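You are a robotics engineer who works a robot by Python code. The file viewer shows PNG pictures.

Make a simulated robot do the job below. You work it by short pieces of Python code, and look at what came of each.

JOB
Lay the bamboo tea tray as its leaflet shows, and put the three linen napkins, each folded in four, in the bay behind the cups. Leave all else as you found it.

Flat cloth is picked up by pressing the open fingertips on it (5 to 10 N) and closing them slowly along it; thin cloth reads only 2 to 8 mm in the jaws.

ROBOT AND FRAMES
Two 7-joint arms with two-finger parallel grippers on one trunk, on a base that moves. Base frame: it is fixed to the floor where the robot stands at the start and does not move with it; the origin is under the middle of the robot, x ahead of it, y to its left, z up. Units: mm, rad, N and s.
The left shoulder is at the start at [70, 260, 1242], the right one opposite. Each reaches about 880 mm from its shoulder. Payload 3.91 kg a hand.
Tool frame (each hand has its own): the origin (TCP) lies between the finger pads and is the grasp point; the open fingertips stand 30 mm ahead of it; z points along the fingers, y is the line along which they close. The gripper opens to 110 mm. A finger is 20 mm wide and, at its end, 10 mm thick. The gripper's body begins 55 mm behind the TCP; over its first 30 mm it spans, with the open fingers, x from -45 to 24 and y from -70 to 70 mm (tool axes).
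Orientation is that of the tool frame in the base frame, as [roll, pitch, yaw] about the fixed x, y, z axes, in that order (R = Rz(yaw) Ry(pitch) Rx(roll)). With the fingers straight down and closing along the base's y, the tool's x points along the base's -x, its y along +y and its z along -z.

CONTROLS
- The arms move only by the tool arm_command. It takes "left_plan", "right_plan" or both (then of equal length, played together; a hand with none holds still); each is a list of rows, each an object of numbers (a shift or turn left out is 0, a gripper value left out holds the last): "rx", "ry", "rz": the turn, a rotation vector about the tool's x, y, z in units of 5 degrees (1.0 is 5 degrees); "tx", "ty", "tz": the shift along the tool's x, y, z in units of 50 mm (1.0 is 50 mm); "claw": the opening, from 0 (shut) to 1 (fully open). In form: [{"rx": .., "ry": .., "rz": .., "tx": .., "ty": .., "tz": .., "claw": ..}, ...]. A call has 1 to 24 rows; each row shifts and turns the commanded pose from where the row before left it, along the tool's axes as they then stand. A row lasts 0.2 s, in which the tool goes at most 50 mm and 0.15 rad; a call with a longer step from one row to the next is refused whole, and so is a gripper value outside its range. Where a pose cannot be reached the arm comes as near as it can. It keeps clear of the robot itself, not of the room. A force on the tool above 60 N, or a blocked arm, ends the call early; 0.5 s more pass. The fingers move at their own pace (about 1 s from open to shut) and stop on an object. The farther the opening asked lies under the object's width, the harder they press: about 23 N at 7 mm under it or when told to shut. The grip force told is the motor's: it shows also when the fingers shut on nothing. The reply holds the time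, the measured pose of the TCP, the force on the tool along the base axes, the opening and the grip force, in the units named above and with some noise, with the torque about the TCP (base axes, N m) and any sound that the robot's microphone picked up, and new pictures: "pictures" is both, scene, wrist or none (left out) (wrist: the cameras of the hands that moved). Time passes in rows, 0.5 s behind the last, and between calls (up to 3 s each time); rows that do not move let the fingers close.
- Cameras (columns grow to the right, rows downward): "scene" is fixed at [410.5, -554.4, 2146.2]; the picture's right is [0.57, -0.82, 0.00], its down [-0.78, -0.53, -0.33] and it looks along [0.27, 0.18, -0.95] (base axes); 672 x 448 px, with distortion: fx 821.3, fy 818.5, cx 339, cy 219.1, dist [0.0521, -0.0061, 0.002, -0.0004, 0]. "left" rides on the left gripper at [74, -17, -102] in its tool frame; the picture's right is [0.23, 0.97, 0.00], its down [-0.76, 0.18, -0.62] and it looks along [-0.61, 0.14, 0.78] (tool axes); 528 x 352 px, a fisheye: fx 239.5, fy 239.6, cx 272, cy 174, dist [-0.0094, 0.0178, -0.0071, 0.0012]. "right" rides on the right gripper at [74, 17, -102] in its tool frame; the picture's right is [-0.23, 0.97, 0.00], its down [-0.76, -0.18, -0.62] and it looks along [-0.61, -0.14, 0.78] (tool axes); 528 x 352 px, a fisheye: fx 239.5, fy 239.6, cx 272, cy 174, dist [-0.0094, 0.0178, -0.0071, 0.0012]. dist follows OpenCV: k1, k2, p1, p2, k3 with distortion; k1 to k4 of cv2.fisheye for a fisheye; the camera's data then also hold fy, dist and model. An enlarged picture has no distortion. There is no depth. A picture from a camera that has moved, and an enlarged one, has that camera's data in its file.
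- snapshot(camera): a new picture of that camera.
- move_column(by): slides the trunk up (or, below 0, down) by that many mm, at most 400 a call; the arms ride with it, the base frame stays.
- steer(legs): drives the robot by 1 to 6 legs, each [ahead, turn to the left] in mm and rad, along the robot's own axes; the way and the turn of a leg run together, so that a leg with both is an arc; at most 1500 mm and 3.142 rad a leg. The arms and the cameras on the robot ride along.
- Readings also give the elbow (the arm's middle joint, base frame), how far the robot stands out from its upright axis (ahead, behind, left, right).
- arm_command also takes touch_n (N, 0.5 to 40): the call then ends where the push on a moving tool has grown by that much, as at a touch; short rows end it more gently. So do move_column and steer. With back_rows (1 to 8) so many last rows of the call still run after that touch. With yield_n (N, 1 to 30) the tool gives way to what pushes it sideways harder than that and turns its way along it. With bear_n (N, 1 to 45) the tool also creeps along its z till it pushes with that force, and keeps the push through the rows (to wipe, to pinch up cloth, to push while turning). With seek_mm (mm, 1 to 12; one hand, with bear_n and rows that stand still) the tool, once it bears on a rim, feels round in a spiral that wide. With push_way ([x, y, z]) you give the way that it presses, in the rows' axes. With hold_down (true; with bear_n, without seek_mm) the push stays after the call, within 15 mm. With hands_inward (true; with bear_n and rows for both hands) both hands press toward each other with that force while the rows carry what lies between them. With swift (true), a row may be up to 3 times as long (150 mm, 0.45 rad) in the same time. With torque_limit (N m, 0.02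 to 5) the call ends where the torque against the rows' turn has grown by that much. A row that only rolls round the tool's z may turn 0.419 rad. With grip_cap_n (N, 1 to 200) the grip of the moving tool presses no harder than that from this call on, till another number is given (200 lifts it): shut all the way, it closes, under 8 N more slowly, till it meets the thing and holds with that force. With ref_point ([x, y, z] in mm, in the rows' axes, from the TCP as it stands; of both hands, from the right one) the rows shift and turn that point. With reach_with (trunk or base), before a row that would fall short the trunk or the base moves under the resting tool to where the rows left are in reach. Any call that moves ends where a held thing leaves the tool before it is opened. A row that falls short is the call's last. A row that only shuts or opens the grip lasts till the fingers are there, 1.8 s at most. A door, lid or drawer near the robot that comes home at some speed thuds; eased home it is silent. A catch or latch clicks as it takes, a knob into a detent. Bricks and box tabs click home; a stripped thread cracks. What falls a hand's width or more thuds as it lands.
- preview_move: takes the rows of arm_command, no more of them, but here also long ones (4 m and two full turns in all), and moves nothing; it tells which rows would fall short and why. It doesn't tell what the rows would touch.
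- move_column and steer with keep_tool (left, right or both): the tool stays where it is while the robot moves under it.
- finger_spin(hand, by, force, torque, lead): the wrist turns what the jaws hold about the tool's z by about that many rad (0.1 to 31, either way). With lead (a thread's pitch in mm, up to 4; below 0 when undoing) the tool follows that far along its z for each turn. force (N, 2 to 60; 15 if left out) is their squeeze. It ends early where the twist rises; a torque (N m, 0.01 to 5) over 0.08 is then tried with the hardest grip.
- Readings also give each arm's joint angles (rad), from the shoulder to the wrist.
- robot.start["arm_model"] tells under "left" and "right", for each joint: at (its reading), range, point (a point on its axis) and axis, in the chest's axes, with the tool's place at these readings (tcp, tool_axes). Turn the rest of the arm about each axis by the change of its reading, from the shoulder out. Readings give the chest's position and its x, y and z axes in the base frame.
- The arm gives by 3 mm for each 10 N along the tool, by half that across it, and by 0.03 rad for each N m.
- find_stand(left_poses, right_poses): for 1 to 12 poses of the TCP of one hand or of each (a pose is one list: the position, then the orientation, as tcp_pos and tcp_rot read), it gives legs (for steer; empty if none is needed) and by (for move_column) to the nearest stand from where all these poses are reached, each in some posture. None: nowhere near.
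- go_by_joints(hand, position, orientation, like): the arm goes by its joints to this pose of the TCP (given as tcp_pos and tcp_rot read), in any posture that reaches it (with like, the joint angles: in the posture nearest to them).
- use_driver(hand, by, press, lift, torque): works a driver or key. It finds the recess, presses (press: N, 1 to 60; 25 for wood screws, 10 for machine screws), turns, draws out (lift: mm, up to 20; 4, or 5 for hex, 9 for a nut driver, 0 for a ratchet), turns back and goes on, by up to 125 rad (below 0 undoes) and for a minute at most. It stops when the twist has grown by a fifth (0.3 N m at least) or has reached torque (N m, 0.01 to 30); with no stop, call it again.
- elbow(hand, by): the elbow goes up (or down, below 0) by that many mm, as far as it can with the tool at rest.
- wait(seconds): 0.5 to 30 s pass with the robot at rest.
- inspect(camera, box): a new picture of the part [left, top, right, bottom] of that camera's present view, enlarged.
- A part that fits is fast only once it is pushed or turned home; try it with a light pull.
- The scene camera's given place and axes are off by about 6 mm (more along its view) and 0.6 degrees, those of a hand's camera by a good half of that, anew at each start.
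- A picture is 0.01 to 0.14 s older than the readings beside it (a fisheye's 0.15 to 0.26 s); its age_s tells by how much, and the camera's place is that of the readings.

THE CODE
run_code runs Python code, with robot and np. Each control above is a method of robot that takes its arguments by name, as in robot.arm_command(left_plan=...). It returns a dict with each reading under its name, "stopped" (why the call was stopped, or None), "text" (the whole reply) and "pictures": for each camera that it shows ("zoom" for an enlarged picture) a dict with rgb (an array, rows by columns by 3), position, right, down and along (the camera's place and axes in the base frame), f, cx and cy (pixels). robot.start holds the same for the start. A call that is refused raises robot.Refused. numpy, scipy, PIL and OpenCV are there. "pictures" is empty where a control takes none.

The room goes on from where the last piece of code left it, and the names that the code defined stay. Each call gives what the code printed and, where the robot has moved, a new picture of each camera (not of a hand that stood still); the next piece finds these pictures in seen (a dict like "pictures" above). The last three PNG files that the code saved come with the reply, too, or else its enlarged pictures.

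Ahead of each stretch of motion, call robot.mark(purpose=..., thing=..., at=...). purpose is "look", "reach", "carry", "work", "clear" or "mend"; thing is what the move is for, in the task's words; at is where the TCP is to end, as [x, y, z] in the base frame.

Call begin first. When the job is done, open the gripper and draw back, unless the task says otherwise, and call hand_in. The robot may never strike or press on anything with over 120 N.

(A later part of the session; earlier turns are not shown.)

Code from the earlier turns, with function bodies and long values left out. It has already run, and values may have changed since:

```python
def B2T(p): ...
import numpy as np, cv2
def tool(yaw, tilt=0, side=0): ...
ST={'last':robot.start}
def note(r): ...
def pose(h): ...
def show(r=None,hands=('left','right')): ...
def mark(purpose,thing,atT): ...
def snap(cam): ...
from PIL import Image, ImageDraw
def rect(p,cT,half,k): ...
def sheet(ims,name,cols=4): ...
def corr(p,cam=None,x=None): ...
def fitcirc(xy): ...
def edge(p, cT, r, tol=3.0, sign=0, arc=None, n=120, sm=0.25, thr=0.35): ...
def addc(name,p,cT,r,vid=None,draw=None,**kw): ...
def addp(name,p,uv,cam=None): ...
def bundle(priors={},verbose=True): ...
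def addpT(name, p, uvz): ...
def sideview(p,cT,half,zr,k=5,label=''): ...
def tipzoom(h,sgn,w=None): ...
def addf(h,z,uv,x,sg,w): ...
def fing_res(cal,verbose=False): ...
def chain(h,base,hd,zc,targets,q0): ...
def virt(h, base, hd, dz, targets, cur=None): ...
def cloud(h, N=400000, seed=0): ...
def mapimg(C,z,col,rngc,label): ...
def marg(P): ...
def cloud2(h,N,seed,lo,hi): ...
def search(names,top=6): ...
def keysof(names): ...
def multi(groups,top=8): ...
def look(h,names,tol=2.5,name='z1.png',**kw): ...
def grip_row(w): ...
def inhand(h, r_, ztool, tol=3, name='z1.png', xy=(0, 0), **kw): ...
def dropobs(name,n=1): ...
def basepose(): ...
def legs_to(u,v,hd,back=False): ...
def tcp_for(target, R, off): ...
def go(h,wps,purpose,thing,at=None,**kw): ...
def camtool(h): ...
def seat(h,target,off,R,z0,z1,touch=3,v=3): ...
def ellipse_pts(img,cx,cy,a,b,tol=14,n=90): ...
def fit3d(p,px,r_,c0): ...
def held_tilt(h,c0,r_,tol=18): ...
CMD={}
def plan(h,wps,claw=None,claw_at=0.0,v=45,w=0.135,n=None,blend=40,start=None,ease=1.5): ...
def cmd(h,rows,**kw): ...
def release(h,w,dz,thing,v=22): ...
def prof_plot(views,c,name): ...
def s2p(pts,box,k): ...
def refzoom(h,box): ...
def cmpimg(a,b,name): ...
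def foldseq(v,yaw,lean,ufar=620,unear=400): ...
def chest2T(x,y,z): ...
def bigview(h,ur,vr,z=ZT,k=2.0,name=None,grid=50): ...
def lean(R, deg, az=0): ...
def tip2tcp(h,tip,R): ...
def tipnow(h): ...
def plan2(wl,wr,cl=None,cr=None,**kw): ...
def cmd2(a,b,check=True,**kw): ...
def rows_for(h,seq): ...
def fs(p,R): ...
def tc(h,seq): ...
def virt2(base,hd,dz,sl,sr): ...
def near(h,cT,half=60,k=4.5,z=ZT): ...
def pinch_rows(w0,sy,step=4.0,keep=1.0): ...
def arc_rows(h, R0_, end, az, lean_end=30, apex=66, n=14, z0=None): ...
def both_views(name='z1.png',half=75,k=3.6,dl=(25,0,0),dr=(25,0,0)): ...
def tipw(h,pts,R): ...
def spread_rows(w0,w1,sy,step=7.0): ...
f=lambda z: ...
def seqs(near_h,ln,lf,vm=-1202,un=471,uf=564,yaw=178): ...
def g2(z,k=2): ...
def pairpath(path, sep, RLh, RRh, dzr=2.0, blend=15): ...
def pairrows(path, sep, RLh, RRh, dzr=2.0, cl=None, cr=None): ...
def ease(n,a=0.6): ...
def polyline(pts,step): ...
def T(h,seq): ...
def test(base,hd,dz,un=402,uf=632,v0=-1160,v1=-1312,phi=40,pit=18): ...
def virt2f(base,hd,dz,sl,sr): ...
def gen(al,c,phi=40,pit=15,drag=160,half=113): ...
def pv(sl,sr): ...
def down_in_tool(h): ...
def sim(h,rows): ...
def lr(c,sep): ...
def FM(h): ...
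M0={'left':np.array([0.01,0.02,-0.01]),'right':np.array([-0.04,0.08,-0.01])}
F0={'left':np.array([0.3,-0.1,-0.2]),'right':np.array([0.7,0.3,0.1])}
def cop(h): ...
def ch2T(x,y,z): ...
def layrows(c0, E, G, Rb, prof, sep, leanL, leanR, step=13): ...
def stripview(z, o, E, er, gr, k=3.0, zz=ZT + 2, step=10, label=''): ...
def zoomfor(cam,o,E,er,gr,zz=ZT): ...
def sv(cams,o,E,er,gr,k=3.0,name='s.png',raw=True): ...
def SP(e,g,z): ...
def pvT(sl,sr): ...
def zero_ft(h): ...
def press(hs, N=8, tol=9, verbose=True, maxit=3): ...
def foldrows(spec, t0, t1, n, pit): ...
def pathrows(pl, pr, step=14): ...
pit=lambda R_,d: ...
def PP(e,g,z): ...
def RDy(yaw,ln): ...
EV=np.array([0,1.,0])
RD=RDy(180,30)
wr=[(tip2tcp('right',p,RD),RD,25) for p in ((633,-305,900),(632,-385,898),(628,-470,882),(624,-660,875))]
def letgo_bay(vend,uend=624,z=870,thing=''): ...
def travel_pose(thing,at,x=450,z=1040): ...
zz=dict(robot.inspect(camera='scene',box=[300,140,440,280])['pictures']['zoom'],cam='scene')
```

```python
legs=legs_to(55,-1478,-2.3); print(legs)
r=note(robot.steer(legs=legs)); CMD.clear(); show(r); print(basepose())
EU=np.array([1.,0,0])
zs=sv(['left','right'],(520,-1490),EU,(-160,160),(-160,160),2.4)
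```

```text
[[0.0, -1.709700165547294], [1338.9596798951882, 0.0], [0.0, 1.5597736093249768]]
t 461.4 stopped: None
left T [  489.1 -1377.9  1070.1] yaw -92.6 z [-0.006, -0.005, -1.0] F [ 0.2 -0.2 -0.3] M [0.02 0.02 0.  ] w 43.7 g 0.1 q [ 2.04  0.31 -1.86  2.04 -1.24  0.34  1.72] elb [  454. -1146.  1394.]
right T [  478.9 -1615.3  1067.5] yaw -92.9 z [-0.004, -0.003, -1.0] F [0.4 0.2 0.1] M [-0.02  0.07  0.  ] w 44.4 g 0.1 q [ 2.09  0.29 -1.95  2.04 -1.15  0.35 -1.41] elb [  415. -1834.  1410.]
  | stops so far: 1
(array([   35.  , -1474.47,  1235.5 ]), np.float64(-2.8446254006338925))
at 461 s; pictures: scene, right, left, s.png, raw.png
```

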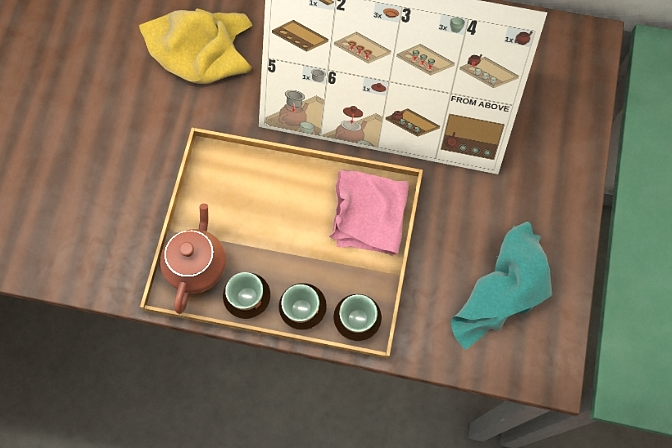

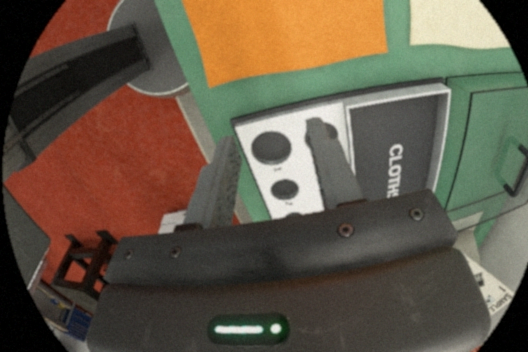

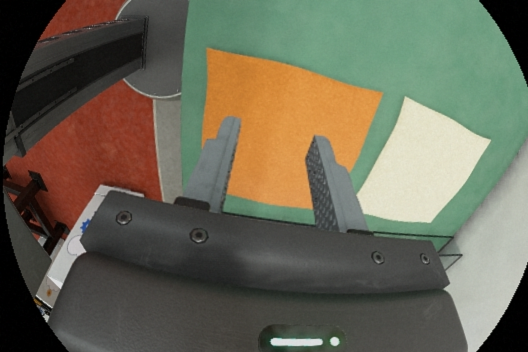

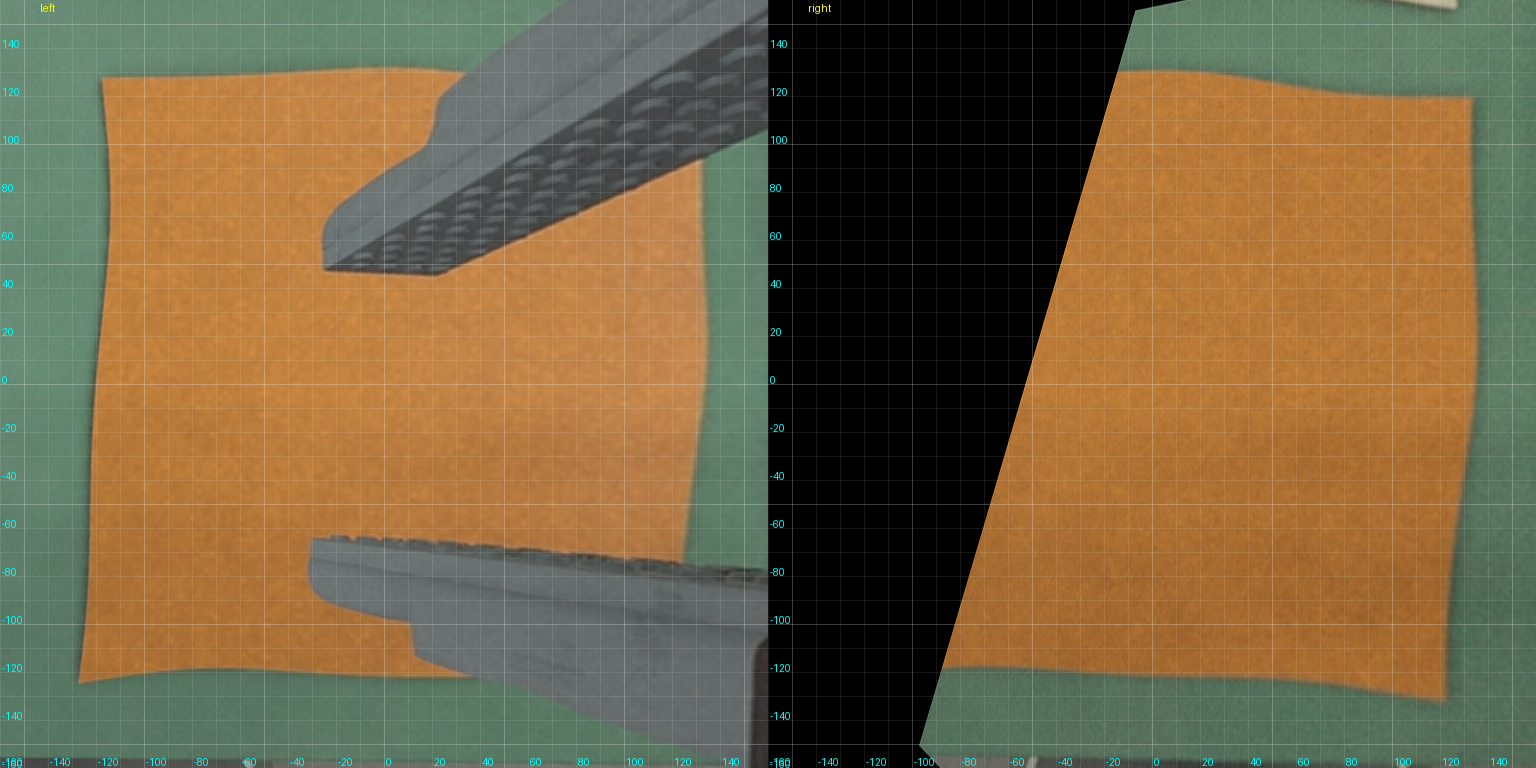

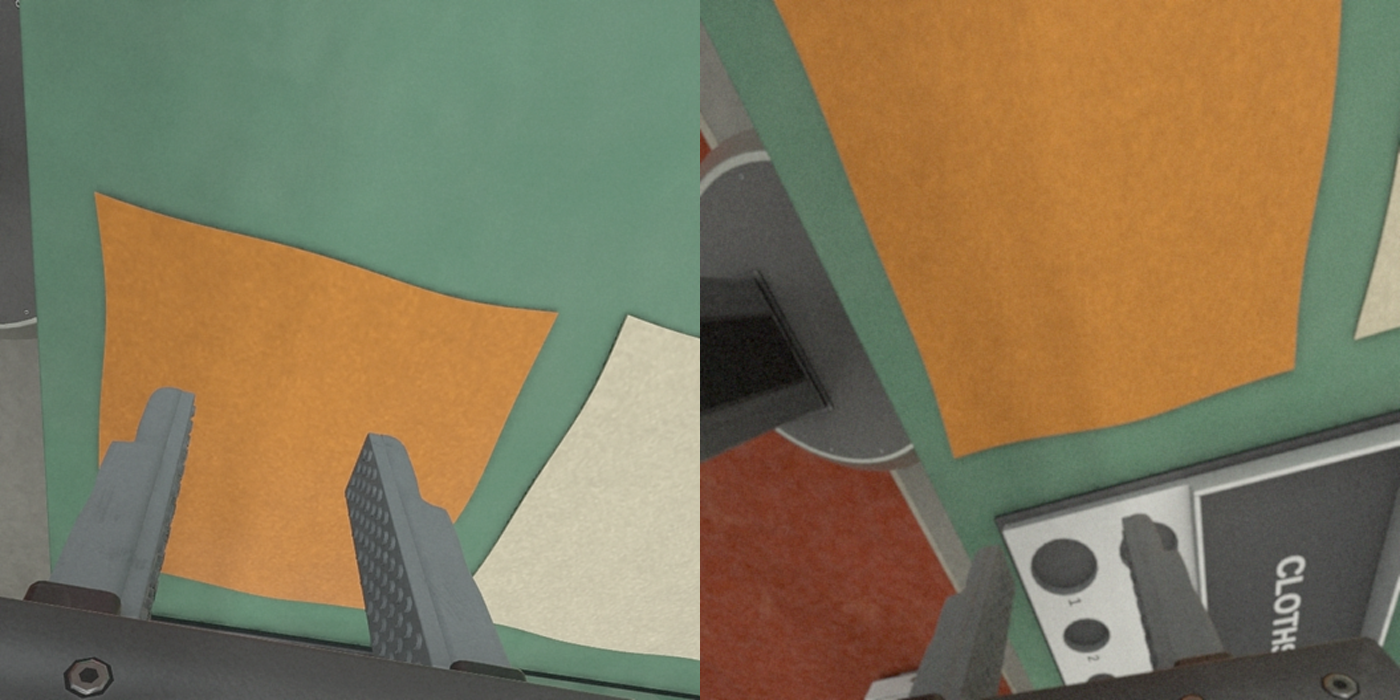

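```python
def midpinch(pl,pr,thing,w=42):
    az=np.degrees(np.arctan2(pl[1]-pr[1],pl[0]-pr[0])); R=tool(180+az)
    wl=[(tip2tcp('left',(pl[0],pl[1],890),R),R,25),(tip2tcp('left',(pl[0],pl[1],857),R),R)]; wr=[(tip2tcp('right',(pr[0],pr[1],890),R),R,25),(tip2tcp('right',(pr[0],pr[1],857),R),R)]
    a,b=plan2(wl,wr,cl=w,cr=w,v=32)
    mark('reach',thing,wl[-1][0]); cmd2(a,b); zero_ft('left'); zero_ft('right')
    mark('work',thing,wl[-1][0]); r=press(['left','right'],N=8); show(r); print(tipnow('left'),tipnow('right')); return R
Rm=midpinch((514.5,-1379.5),(505,-1611.5),'orange napkin')
zl_,i1=near('left',(514,-1385),55,4.8); zr_,i2=near('right',(505,-1600),55,4.8); sheet([i1,i2],'z1.png',2)
```

```text
t 463.3 stopped: None
left T [  513.8 -1378.5   886.6] yaw -92.6 z [-0.0, 0.0, -1.0] F [ 0.1 -0.  -0.2] M [ 0.01 -0.    0.  ] w 43.7 g 0.1 q [ 1.67  0.25 -2.05  1.83 -1.1  -0.02  1.56] elb [  494. -1170.  1259.]
right T [  504.8 -1611.8   885.4] yaw -92.4 z [-0.001, -0.003, -1.0] F [ 0.4 -0.2  0. ] M [ 0.02  0.06 -0.01] w 41.4 g 0.1 q [ 1.72  0.2  -2.14  1.82 -1.02  0.02 -1.57] elb [  463. -1806.  1275.]
  | left joints allow a turn about the tool's z of: [4.712, -1.396]
  | right joints allow a turn about the tool's z of: [4.538, -1.571]
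  | stops so far: 1
{'left': (-29.8, 2.9), 'right': (51.4, -4.9)}
{'left': (24.8, 8.3), 'right': (-152.1, 1.3)}
{'left': (-5.3, 7.9), 'right': (-7662.1, 0.0)}
{'left': (-18.7, 7.8), 'right': (449.3, 0.5)}
t 467.2 stopped: None
left T [  513.8 -1379.    880.3] yaw -92.5 z [0.002, -0.0, -1.0] F [ 1.   1.3 10.2] M [ 0.05  0.11 -0.04] w 40.7 g 0.1 q [ 1.66  0.25 -2.05  1.82 -1.1  -0.03  1.55] elb [  495. -1171.  1253.]
right T [  504.9 -1612.6   879.5] yaw -92.3 z [-0.007, -0.002, -1.0] F [-0.5 -2.3  6.5] M [-0.06 -0.15 -0.04] w 41.2 g 0.0 q [ 1.7   0.2  -2.14  1.8  -1.01  0.02 -1.59] elb [  464. -1807.  1269.]
  | left joints allow a turn about the tool's z of: [4.712, -1.396]
  | right joints allow a turn about the tool's z of: [4.712, -1.571]
  | stops so far: 1
[  514.85 -1379.42   850.45] [  504.75 -1611.88   850.5 ]
at 467 s; pictures: scene, right, left, z1.png
```

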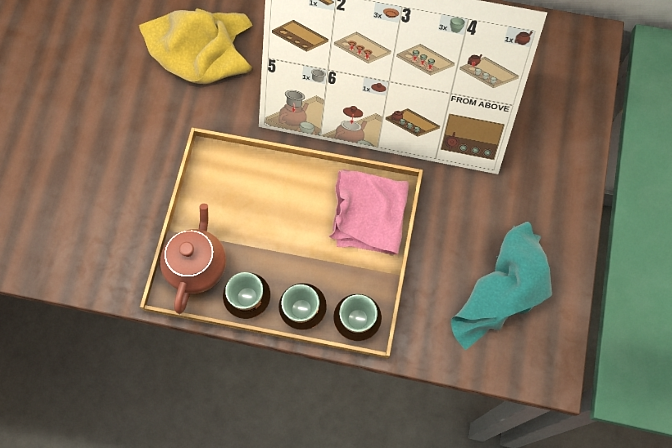

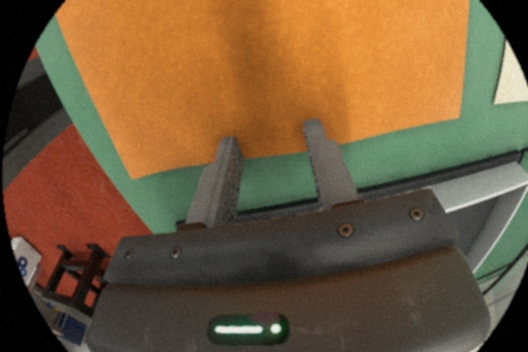

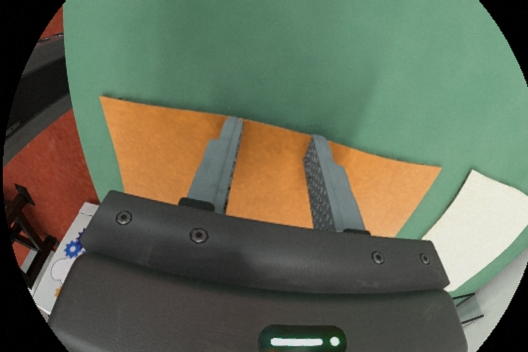

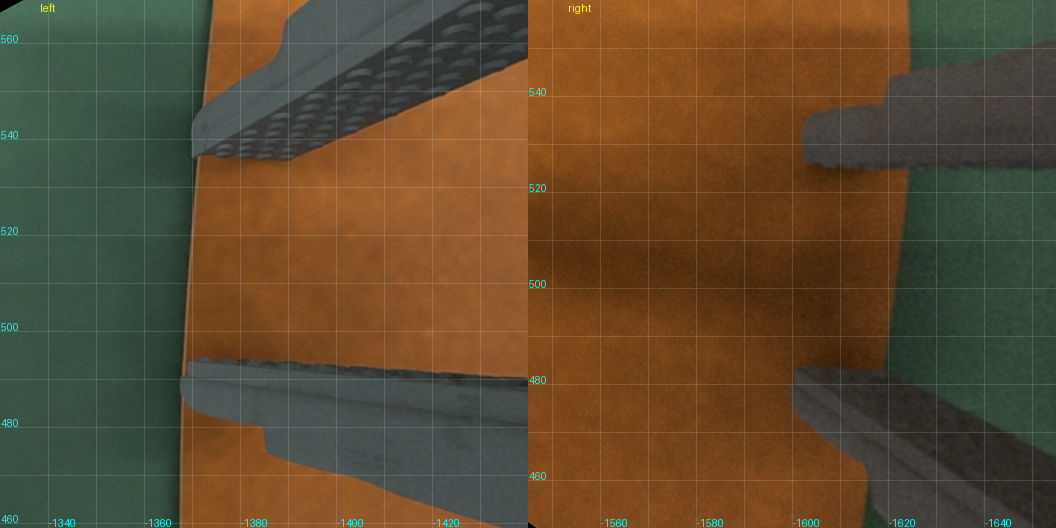

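```python
def FM(h):
    r=ST['last']; return B2T(r[h+'_force']),B2T(r[h+'_moment'])
print(F0,M0)
F0={'left':np.array([0.2,0,-0.25]),'right':np.array([0.3,0,0.])}; M0={'left':np.array([0,0.02,0.]),'right':np.array([0,0.055,0.])}
print(cop('left'),cop('right'))
def press(hs,N=8,tol=10,maxit=3,first=5):
    if first: r=note(robot.arm_command(**{h+'_plan':[{}]*first for h in hs},bear_n=N))
    for it in range(maxit+1):
        c={h:cop(h) for h in hs}; print(c)
        ok={h:c[h][1]>0.5*N for h in hs}
        if it==maxit or all(ok[h] and abs(c[h][0])<=tol for h in hs): break
        pl={h+'_plan':[dict(rx=float(np.clip(-c[h][0]*0.003,-0.1,0.1)) if ok[h] and abs(c[h][0])>tol else 0.),{},{}] for h in hs}
        r=note(robot.arm_command(**pl,bear_n=N))
    return ST['last']
r=press(['left','right'],N=9,first=0)
```

```text
{'left': array([ 0.21, -0.12, -0.28]), 'right': array([-0.11, -1.11,  6.75])} {'left': array([ 0.01, -0.  ,  0.  ]), 'right': array([ 0.02,  0.06, -0.01])}
(-11.0, 10.4) (35.1, 6.5)
{'left': (-11.0, 10.4), 'right': (35.1, 6.5)}
{'left': (-4.2, 7.0), 'right': (14.4, 9.8)}
{'left': (-9.0, 9.8), 'right': (8.4, 9.1)}
at 469 s; pictures: scene
```

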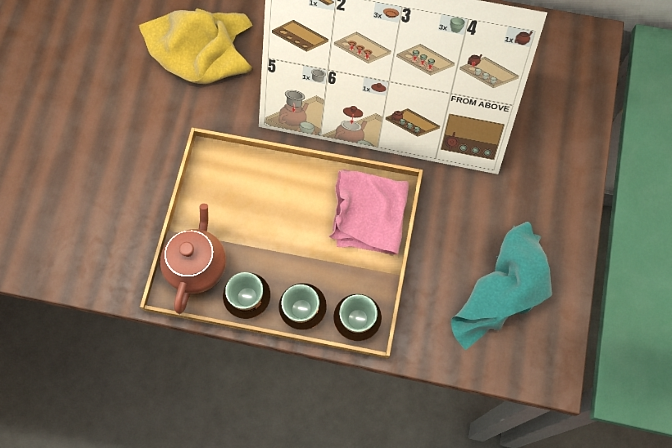

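```python
rows=pinch_rows(40,0)
r=note(robot.arm_command(left_plan=rows,right_plan=rows,bear_n=9)); show(r)
zl_,i1=near('left',(514,-1385),55,4.8); zr_,i2=near('right',(505,-1600),55,4.8); sheet([zl_['rgb'],zr_['rgb']],'z1.png',2)
```

```text
t 471.6 stopped: stopped in row 8 (right hand): the force on the tool passed its limit at 73 N (the readings are from after the stop); the commanded pose is now the measured one
left T [  514.  -1379.4   880.3] yaw -92.3 z [0.002, -0.002, -1.0] F [ 0.1 -0.3  2.5] M [ 0.02  0.01 -0.02] w 5.2 g 0.3 q [ 1.66  0.25 -2.05  1.82 -1.1  -0.03  1.56] elb [  494. -1170.  1253.]
right T [  504.5 -1611.8   879.4] yaw -92.2 z [-0.002, -0.002, -1.0] F [-0.5 -0.4  2.1] M [-0.02  0.18  0.  ] w 6.1 g 0.1 q [ 1.7   0.2  -2.14  1.81 -1.02  0.01 -1.58] elb [  464. -1807.  1269.]
  | left joints allow a turn about the tool's z of: [4.712, -1.396]
  | right joints allow a turn about the tool's z of: [4.712, -1.571]
  | stops so far: 2, the hardest at 73 N
  | stopped in row 8 (right hand): the force on the tool passed its limit at 73 N (the readings are from after the stop); the commanded pose is now the measured one
at 472 s; hardest force stop 73 N; pictures: scene, right, left, z1.png
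```

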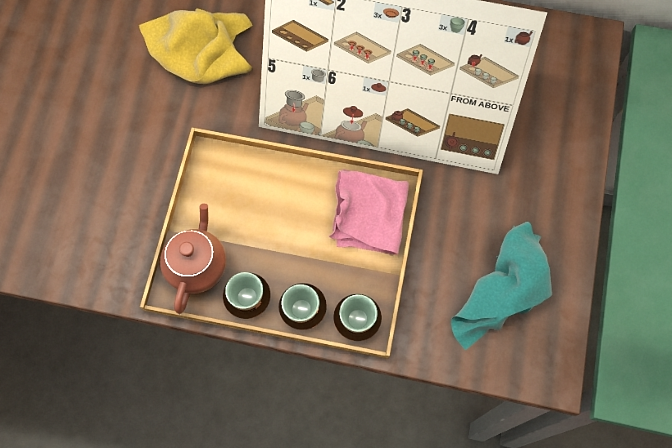

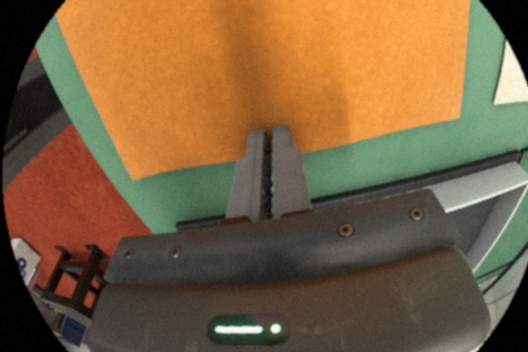

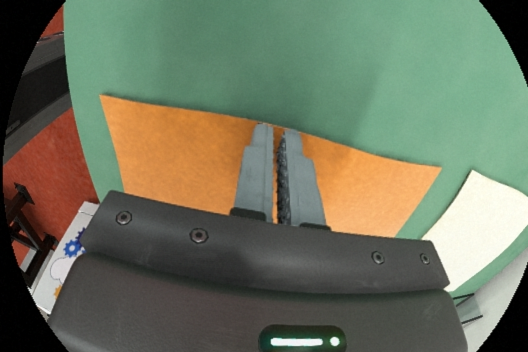

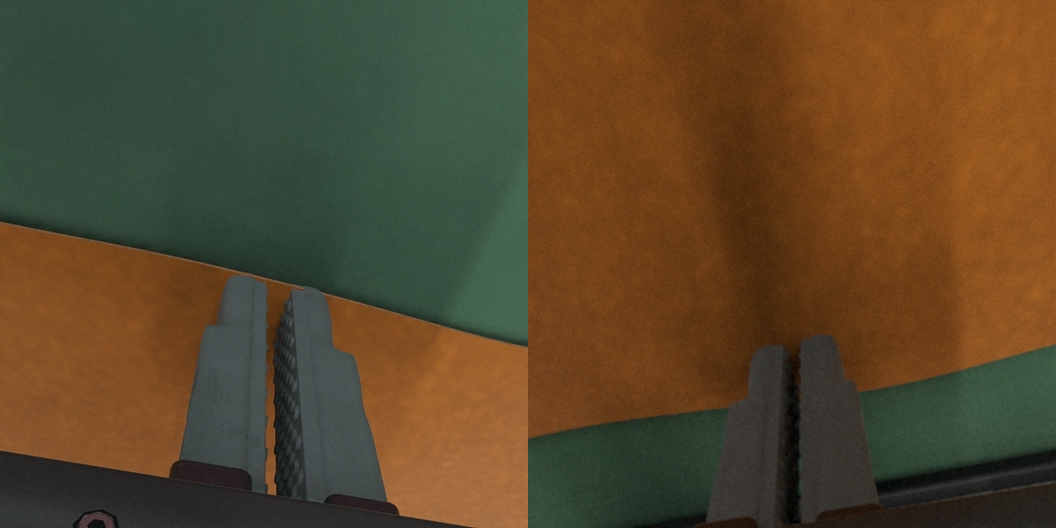

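```python
tl=tipnow('left'); tr=tipnow('right')
wl=tipw('left',[tl+[0,0,7]],Rm); wr=tipw('right',[tr+[0,0,7]],Rm)
a,b=plan2(wl,wr,n=2)
mark('mend','orange napkin',tip2tcp('left',(514.5,-1380.5,851),Rm))
r=cmd2(a+[grip_row(62)],b+[grip_row(62)])
wl=tipw('left',[(514.5,-1381,853)],Rm); wr=tipw('right',[(505,-1609.5,853)],Rm)
a,b=plan2(wl,wr,n=2); r=cmd2(a,b)
r=press(['left','right'],N=7,tol=14,maxit=2)
mark('work','orange napkin',wl[-1][0])
rows=[dict(claw=w/110) for w in (58,55,52,49)]+[{}]
r=note(robot.arm_command(left_plan=rows,right_plan=rows,bear_n=7)); show(r)
zl_,i1=near('left',(514,-1385),55,4.8); zr_,i2=near('right',(505,-1600),55,4.8); sheet([zl_['rgb'],zr_['rgb']],'z1.png',2)
```

```text
t 472.9 stopped: None
left T [  514.9 -1379.2   887.3] yaw -92.2 z [-0.001, -0.004, -1.0] F [ 0.1 -0.  -0.3] M [ 0.    0.   -0.01] w 62.5 g 0.2 q [ 1.67  0.25 -2.04  1.83 -1.11 -0.02  1.56] elb [  493. -1169.  1257.]
right T [  505.1 -1611.8   886.2] yaw -92.3 z [-0.002, -0.002, -1.0] F [ 0.6 -0.1 -0.3] M [ 0.02  0.09 -0.02] w 62.2 g 0.0 q [ 1.72  0.2  -2.13  1.82 -1.02  0.02 -1.57] elb [  462. -1807.  1275.]
  | left joints allow a turn about the tool's z of: [4.712, -1.396]
  | right joints allow a turn about the tool's z of: [4.538, -1.571]
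  | stops so far: 2, the hardest at 73 N
t 473.6 stopped: None
left T [  513.6 -1380.7   881.8] yaw -92.2 z [-0.002, -0.004, -1.0] F [ 0.2 -0.1 -0.3] M [ 0.01  0.01 -0.01] w 62.5 g 0.1 q [ 1.66  0.25 -2.04  1.82 -1.11 -0.03  1.56] elb [  495. -1171.  1253.]
right T [  505.2 -1610.5   881.5] yaw -92.3 z [-0.002, -0.002, -1.0] F [ 0.1 -0.2 -0.1] M [ 0.03  0.01 -0.01] w 62.2 g 0.1 q [ 1.71  0.2  -2.14  1.81 -1.02  0.01 -1.58] elb [  463. -1805.  1271.]
  | left joints allow a turn about the tool's z of: [4.712, -1.396]
  | right joints allow a turn about the tool's z of: [4.712, -1.571]
  | stops so far: 2, the hardest at 73 N
{'left': (-3.6, 7.2), 'right': (-4.9, 7.3)}
t 476.2 stopped: None
left T [  512.3 -1380.9   880.3] yaw -92.2 z [0.002, -0.002, -1.0] F [-1.2  0.5  7.1] M [0.02 0.09 0.04] w 49.0 g 0.0 q [ 1.65  0.24 -2.05  1.82 -1.11 -0.04  1.56] elb [  494. -1172.  1251.]
right T [  504.2 -1610.1   879.4] yaw -92.2 z [-0.0, -0.002, -1.0] F [ 1.  -0.2  7.3] M [-0.07  0.18  0.01] w 49.0 g 0.0 q [ 1.7   0.2  -2.14  1.81 -1.02  0.01 -1.58] elb [  463. -1805.  1268.]
  | left joints allow a turn about the tool's z of: [4.712, -1.396]
  | right joints allow a turn about the tool's z of: [4.712, -1.571]
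  | stops so far: 2, the hardest at 73 N
at 476 s; pictures: scene, right, left, z1.png
```

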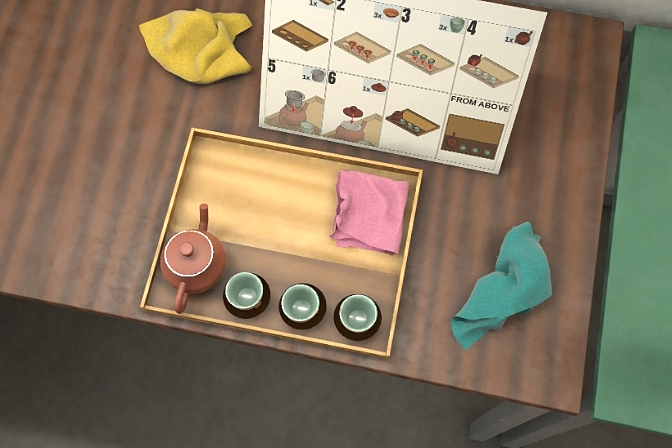

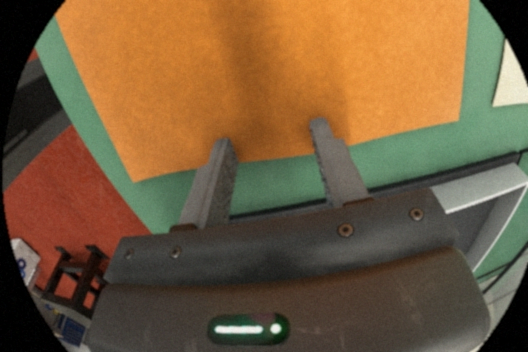

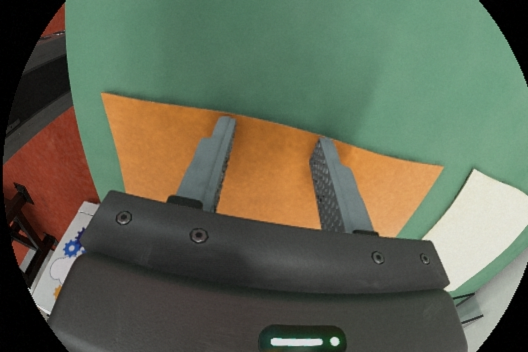

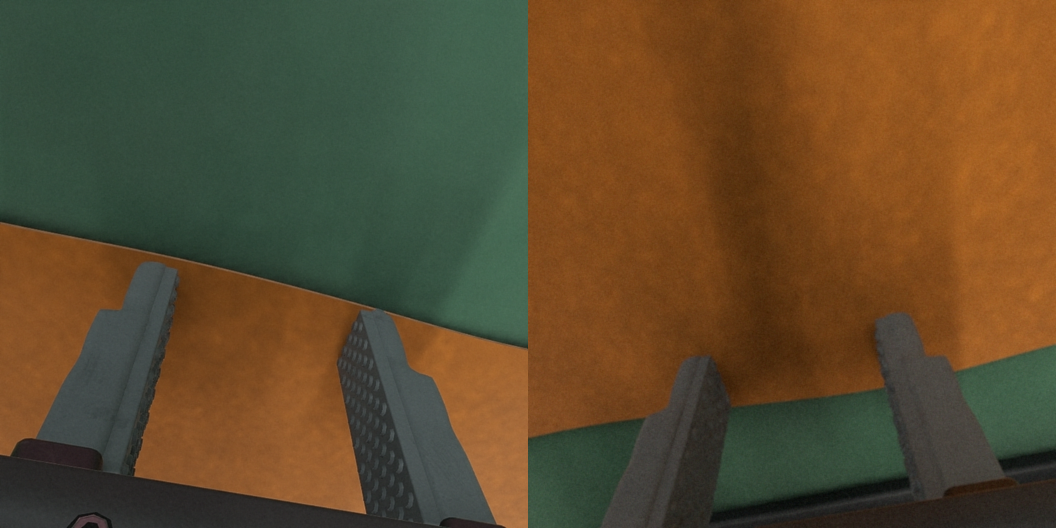

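```python
a=[dict(tx=-0.04)]*4+[{}]; b=[dict(tx=0.04)]*4+[{}]
r=note(robot.arm_command(left_plan=a,right_plan=b,bear_n=7)); show(r)
zl_,i1=near('left',(514,-1410),80,3.3); zr_,i2=near('right',(505,-1580),80,3.3); sheet([zl_['rgb'],zr_['rgb'],i1,i2],'z1.png',2)
```

```text
t 477.4 stopped: None
left T [  512.7 -1385.9   880.4] yaw -92.3 z [0.002, 0.003, -1.0] F [0.1 6.2 8. ] M [ 0.12  0.09 -0.09] w 49.1 g 0.0 q [ 1.65  0.23 -2.04  1.81 -1.12 -0.03  1.57] elb [  495. -1178.  1251.]
right T [  504.7 -1602.9   879.4] yaw -92.3 z [-0.001, -0.005, -1.0] F [ 1.1 -4.3  7.2] M [-0.02  0.21  0.09] w 48.9 g 0.1 q [ 1.7   0.18 -2.13  1.79 -1.02  0.01 -1.57] elb [  465. -1799.  1268.]
  | left joints allow a turn about the tool's z of: [4.712, -1.396]
  | right joints allow a turn about the tool's z of: [4.712, -1.571]
  | stops so far: 2, the hardest at 73 N
at 477 s; pictures: scene, right, left, z1.png
```

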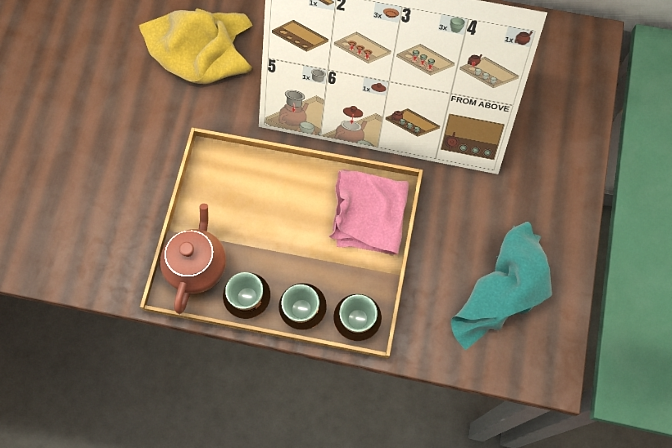

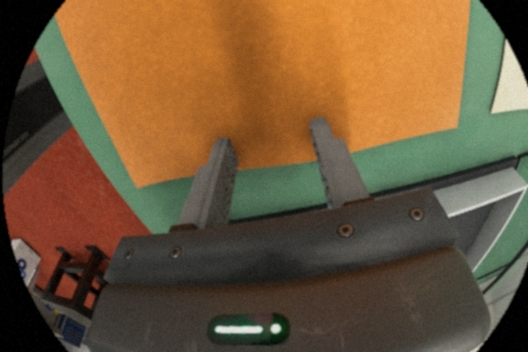

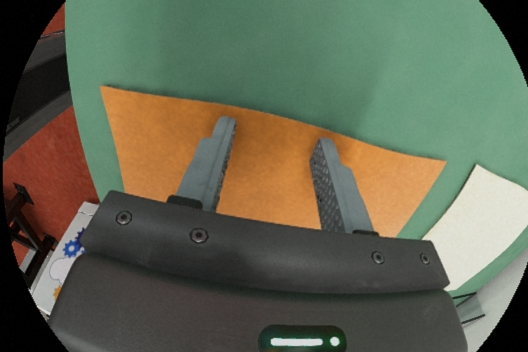

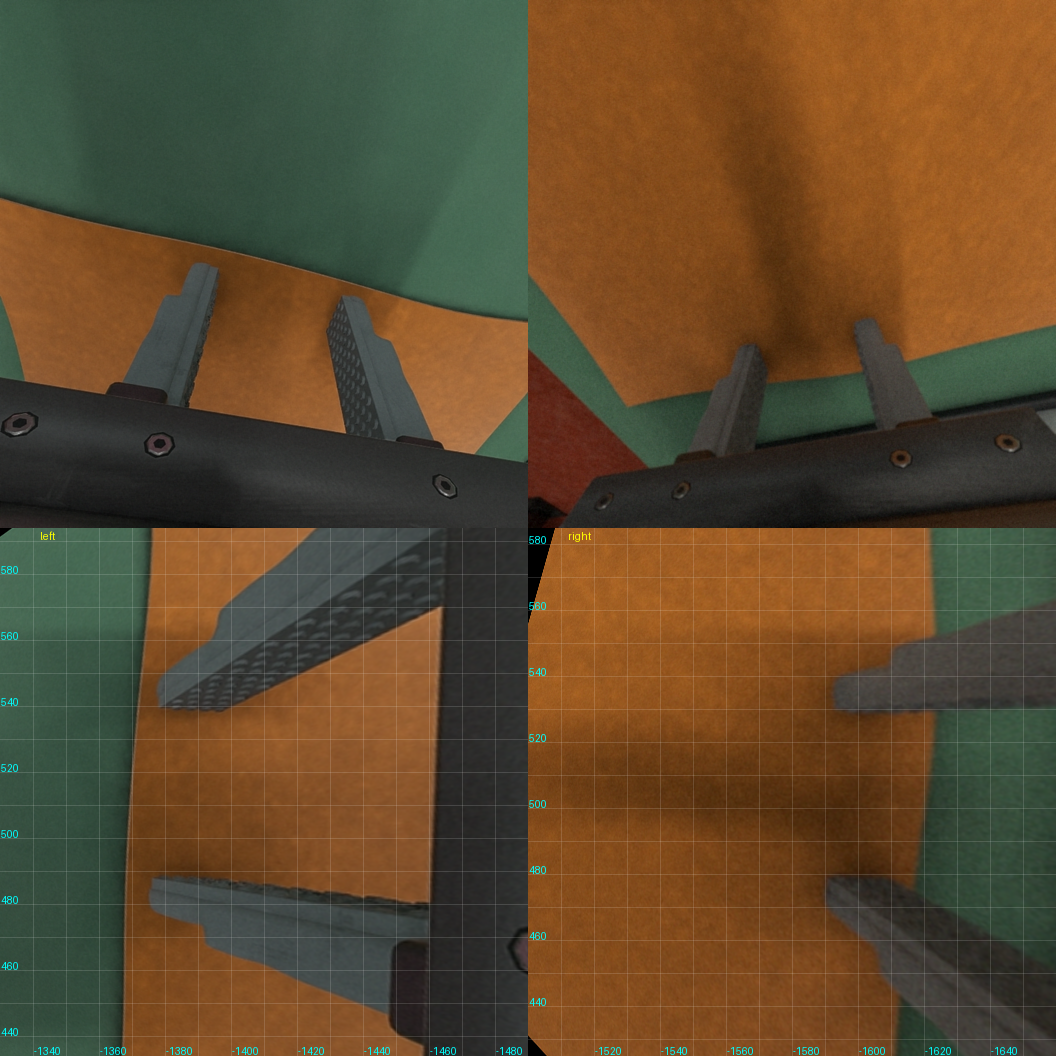

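```python
z1=robot.inspect(camera='left',box=[200,95,260,155])['pictures']['zoom']; z2=robot.inspect(camera='left',box=[295,110,355,170])['pictures']['zoom']
z3=robot.inspect(camera='right',box=[195,115,255,175])['pictures']['zoom']
Image.fromarray(np.hstack([g2(z,1.1) for z in (z1,z2,z3)])).save('a.png')
print(ST['last']['text'])
```

```text
time: 477.4
left_tcp_pos: [1020.9, -1068.3, 880.4]
left_tcp_rot: [3.14, -0.003, 1.939]
left_force: [-2.4, 5.7, 8.0]
left_moment: [0.07, 0.13, -0.09]
left_grip_width: 49.1
left_grip_force: 0.0
left_joint angles: [1.648, 0.229, -2.04, 1.808, -1.117, -0.03, 1.566]
left_elbow: [922.0, -885.0, 1251.0]
right_tcp_pos: [1099.8, -1270.6, 879.4]
right_tcp_rot: [3.142, 0.005, 1.939]
right_force: [2.7, -3.5, 7.2]
right_moment: [-0.1, 0.19, 0.09]
right_grip_width: 48.9
right_grip_force: 0.1
right_joint angles: [1.7, 0.18, -2.133, 1.794, -1.023, 0.01, -1.571]
right_elbow: [1141.0, -1466.0, 1268.0]
left joints allow a turn about the tool's z of: [4.712, -1.396]
right joints allow a turn about the tool's z of: [4.712, -1.571]
trunk travel left (down, up): [-746.0, 194.0]
robot x, y, heading: [615.8, -1341.0, 0.356]
stands out: [530.0, 280.0, 390.0, 370.0]
chest position: [615.8, -1339.0, 1235.7]
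chest axes: [[0.9366, 0.3504, 0.0013], [-0.3504, 0.9366, -0.0006], [-0.0014, 0.0001, 1.0]]
stops so far: 2, the hardest at 73 N
at 477 s; pictures: a.png
```

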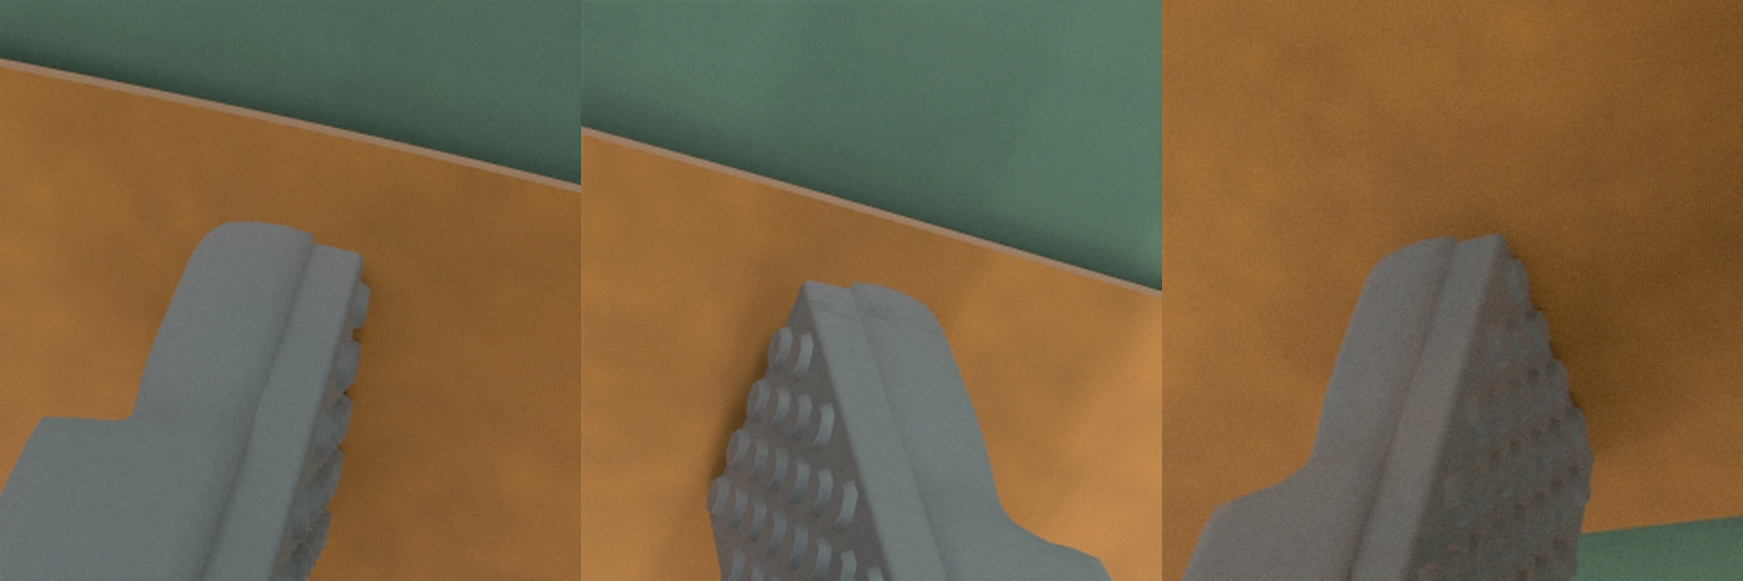

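```python
RmL=lean(Rm,14,-92.3); RmR=lean(Rm,14,87.7)
tl=tipnow('left'); tr=tipnow('right')
wl=[(tip2tcp('left',tl+[0,1,8],lean(Rm,6,-92.3)),lean(Rm,6,-92.3),2),(tip2tcp('left',(514.5,-1385,856),RmL),RmL)]; wr=[(tip2tcp('right',tr+[0,-1,8],lean(Rm,6,87.7)),lean(Rm,6,87.7),2),(tip2tcp('right',(505,-1605,856),RmR),RmR)]
a,b=plan2(wl,wr,n=4); a[1]['claw']=b[1]['claw']=54/110
mark('mend','orange napkin',wl[-1][0])
r=cmd2(a,b); zero_ft('left'); zero_ft('right')
r=press(['left','right'],N=10,tol=14,maxit=2)
mark('work','orange napkin',wl[-1][0])
rows=[dict(claw=w/110) for w in (50,46,42)]+[{}]
r=note(robot.arm_command(left_plan=rows,right_plan=rows,bear_n=10)); show(r)
zl_,i1=near('left',(514,-1385),55,4.8); zr_,i2=near('right',(505,-1600),55,4.8); sheet([zl_['rgb'],zr_['rgb']],'z1.png',2)
```

```text
t 478.9 stopped: None
left T [  514.4 -1379.7   882.7] yaw -92.4 z [-0.011, -0.24, -0.971] F [ 0.2 -0.3 -0.4] M [ 0.01  0.02 -0.01] w 54.1 g 0.1 q [ 1.6   0.43 -1.98  1.88 -0.94 -0.06  1.42] elb [  479. -1103.  1233.]
right T [  505.2 -1612.4   881.7] yaw -92.6 z [0.009, 0.239, -0.971] F [ 0.6 -0.1 -0.2] M [0.02 0.09 0.  ] w 53.9 g 0.0 q [ 1.66  0.39 -2.09  1.87 -0.85 -0.03 -1.71] elb [  445. -1875.  1251.]
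  | left joints allow a turn about the tool's z of: [4.538, -1.571]
  | right joints allow a turn about the tool's z of: [4.887, -1.396]
  | stops so far: 2, the hardest at 73 N
{'left': (-2.3, 11.1), 'right': (-9.4, 11.0)}
t 481.4 stopped: None
left T [  512.3 -1380.2   881.9] yaw -92.4 z [-0.009, -0.24, -0.971] F [-2.6  3.2  9.6] M [0.14 0.17 0.  ] w 42.5 g 0.8 q [ 1.59  0.43 -1.98  1.88 -0.94 -0.07  1.42] elb [  480. -1103.  1231.]
right T [  504.  -1612.1   880.7] yaw -92.4 z [0.009, 0.24, -0.971] F [-0.6 -2.2  8.6] M [-0.03  0.11  0.  ] w 41.4 g 0.0 q [ 1.65  0.39 -2.09  1.87 -0.84 -0.03 -1.72] elb [  445. -1875.  1249.]
  | left joints allow a turn about the tool's z of: [4.538, -1.571]
  | right joints allow a turn about the tool's z of: [4.887, -1.396]
  | stops so far: 2, the hardest at 73 N
at 481 s; pictures: scene, right, left, z1.png
```

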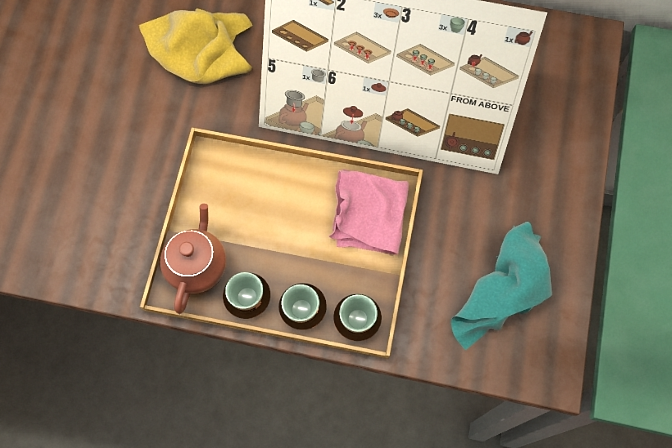

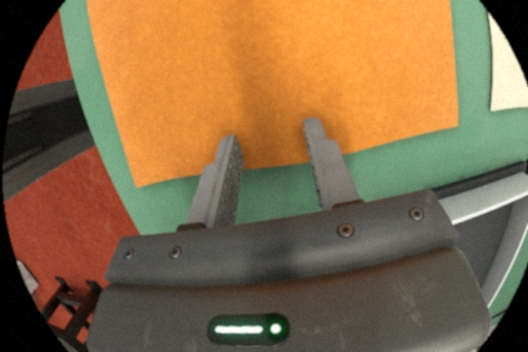

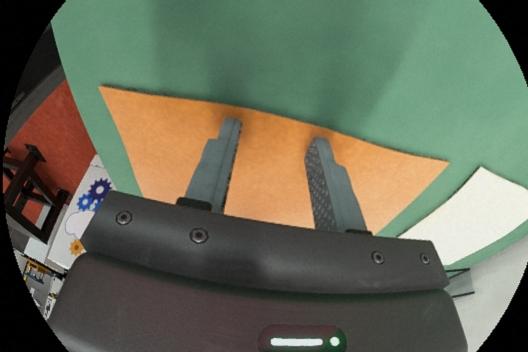

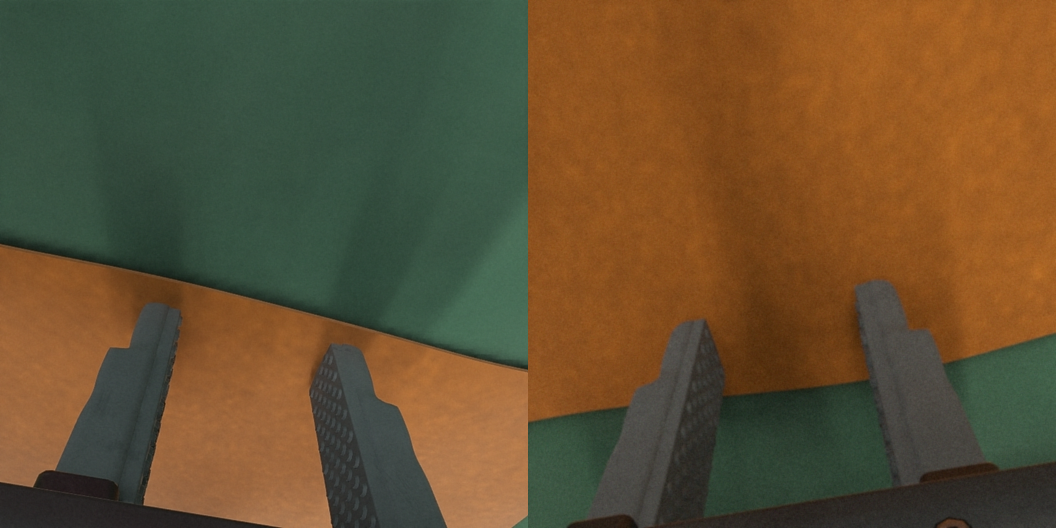

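```python
z0=zoomfor('left',(520,-1490),EU,(-160,160),(-160,-60))
rows=[dict(ty=-0.04)]*4+[{}]
r=note(robot.arm_command(left_plan=rows,right_plan=rows,bear_n=8)); show(r)
z1=zoomfor('left',(520,-1490),EU,(-160,160),(-160,-60))
Image.fromarray(np.hstack([stripview(z,(520,-1490),EU,(-160,160),(-160,-60),2.8) for z in (z0,z1)])).save('a.png')
```

```text
t 482.8 stopped: None
left T [  508.9 -1380.3   882. ] yaw -92.4 z [-0.004, -0.242, -0.97] F [5.7 1.8 7.2] M [ 0.11  0.04 -0.09] w 41.1 g 0.0 q [ 1.59  0.44 -1.98  1.91 -0.94 -0.09  1.43] elb [  480. -1102.  1231.]
right T [  500.2 -1611.7   880.8] yaw -92.5 z [0.014, 0.24, -0.971] F [ 5.2 -1.7  7.3] M [-0.07  0.02  0.04] w 40.4 g 0.0 q [ 1.65  0.39 -2.08  1.89 -0.85 -0.05 -1.7 ] elb [  445. -1876.  1250.]
  | left joints allow a turn about the tool's z of: [4.538, -1.571]
  | right joints allow a turn about the tool's z of: [4.712, -1.396]
  | stops so far: 2, the hardest at 73 N
at 483 s; pictures: scene, right, left, a.png
```

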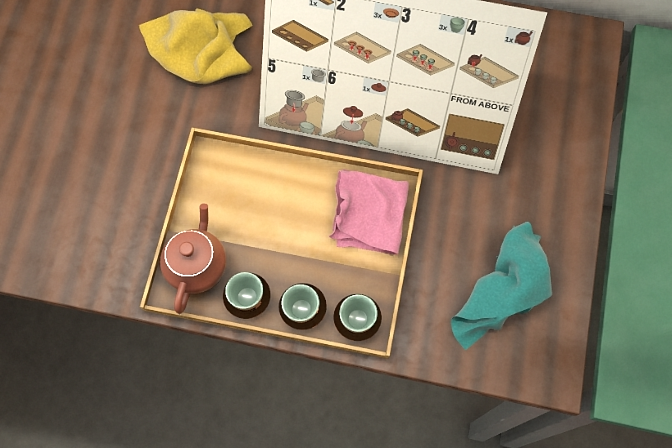

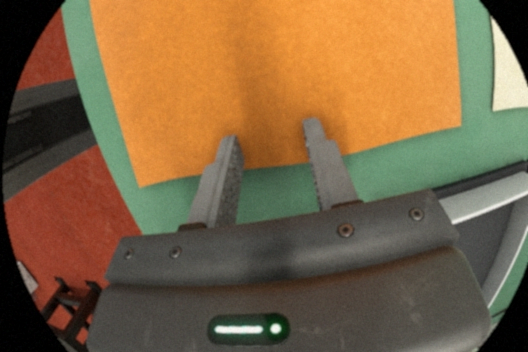

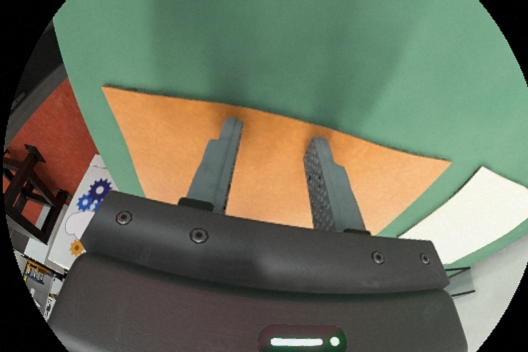

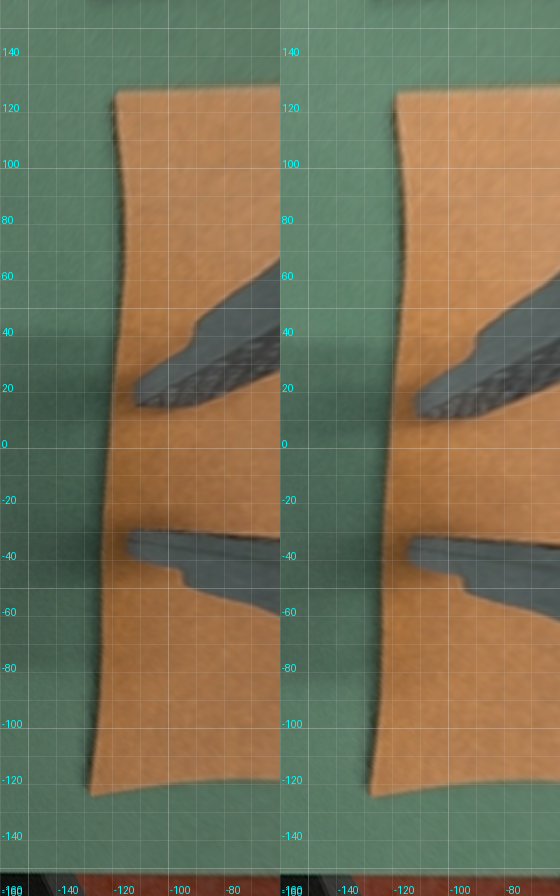

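```python
za=robot.inspect(camera='left',box=[205,100,255,150])['pictures']['zoom']
print(tipnow('left'),tipnow('right'))
tl=tipnow('left'); tr=tipnow('right')
mark('look','orange napkin',tip2tcp('left',(512,-1345,853),RmL))
wl=[(tip2tcp('left',tl+[2,3,10],RmL),RmL,4),(tip2tcp('left',(512,-1345,860),RmL),RmL,4),(tip2tcp('left',(512,-1345,855),RmL),RmL)]; wr=tipw('right',[tr+[3,0,14]],RmR)
a,b=plan2(wl,wr,n=6); r=cmd2(a+[{}],b+[{}])
zb=robot.inspect(camera='left',box=[205,100,255,150])['pictures']['zoom']
r=cmd('left',[{}]*6,bear_n=8); show(r,['left']); print(tipnow('left'))
zc=robot.inspect(camera='left',box=[205,100,255,150])['pictures']['zoom']
Image.fromarray(np.hstack([g2(z,1.1) for z in (za,zb,zc)])).save('a.png')
```

```text
[  509.75 -1388.02   853.04] [  500.65 -1603.67   852.68]
t 484.4 stopped: None
left T [  508.2 -1337.3   881.9] yaw -92.4 z [-0.007, -0.243, -0.97] F [0.3 0.3 2.8] M [ 0.04  0.08 -0.03] w 42.2 g 0.0 q [ 1.6   0.55 -1.99  1.95 -0.94 -0.08  1.35] elb [  464. -1061.  1231.]
right T [  499.9 -1611.3   891.8] yaw -92.4 z [0.009, 0.241, -0.97] F [0.  0.1 0.2] M [-0.01  0.02 -0.02] w 41.5 g 0.2 q [ 1.67  0.4  -2.07  1.91 -0.86 -0.03 -1.69] elb [  444. -1878.  1257.]
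  | left joints allow a turn about the tool's z of: [4.363, -1.745]
  | right joints allow a turn about the tool's z of: [4.712, -1.396]
  | stops so far: 2, the hardest at 73 N
t 485.7 stopped: None
left T [  508.2 -1337.3   881.9] yaw -92.5 z [-0.009, -0.243, -0.97] F [-0.3  2.8 10.7] M [ 0.15  0.19 -0.07] w 42.2 g 0.1 q [ 1.59  0.55 -1.99  1.94 -0.94 -0.08  1.35] elb [  464. -1061.  1231.]
  | left joints allow a turn about the tool's z of: [4.363, -1.745]
  | stops so far: 2, the hardest at 73 N
[  508.92 -1345.06   852.95]
at 486 s; pictures: scene, right, left, a.png
```

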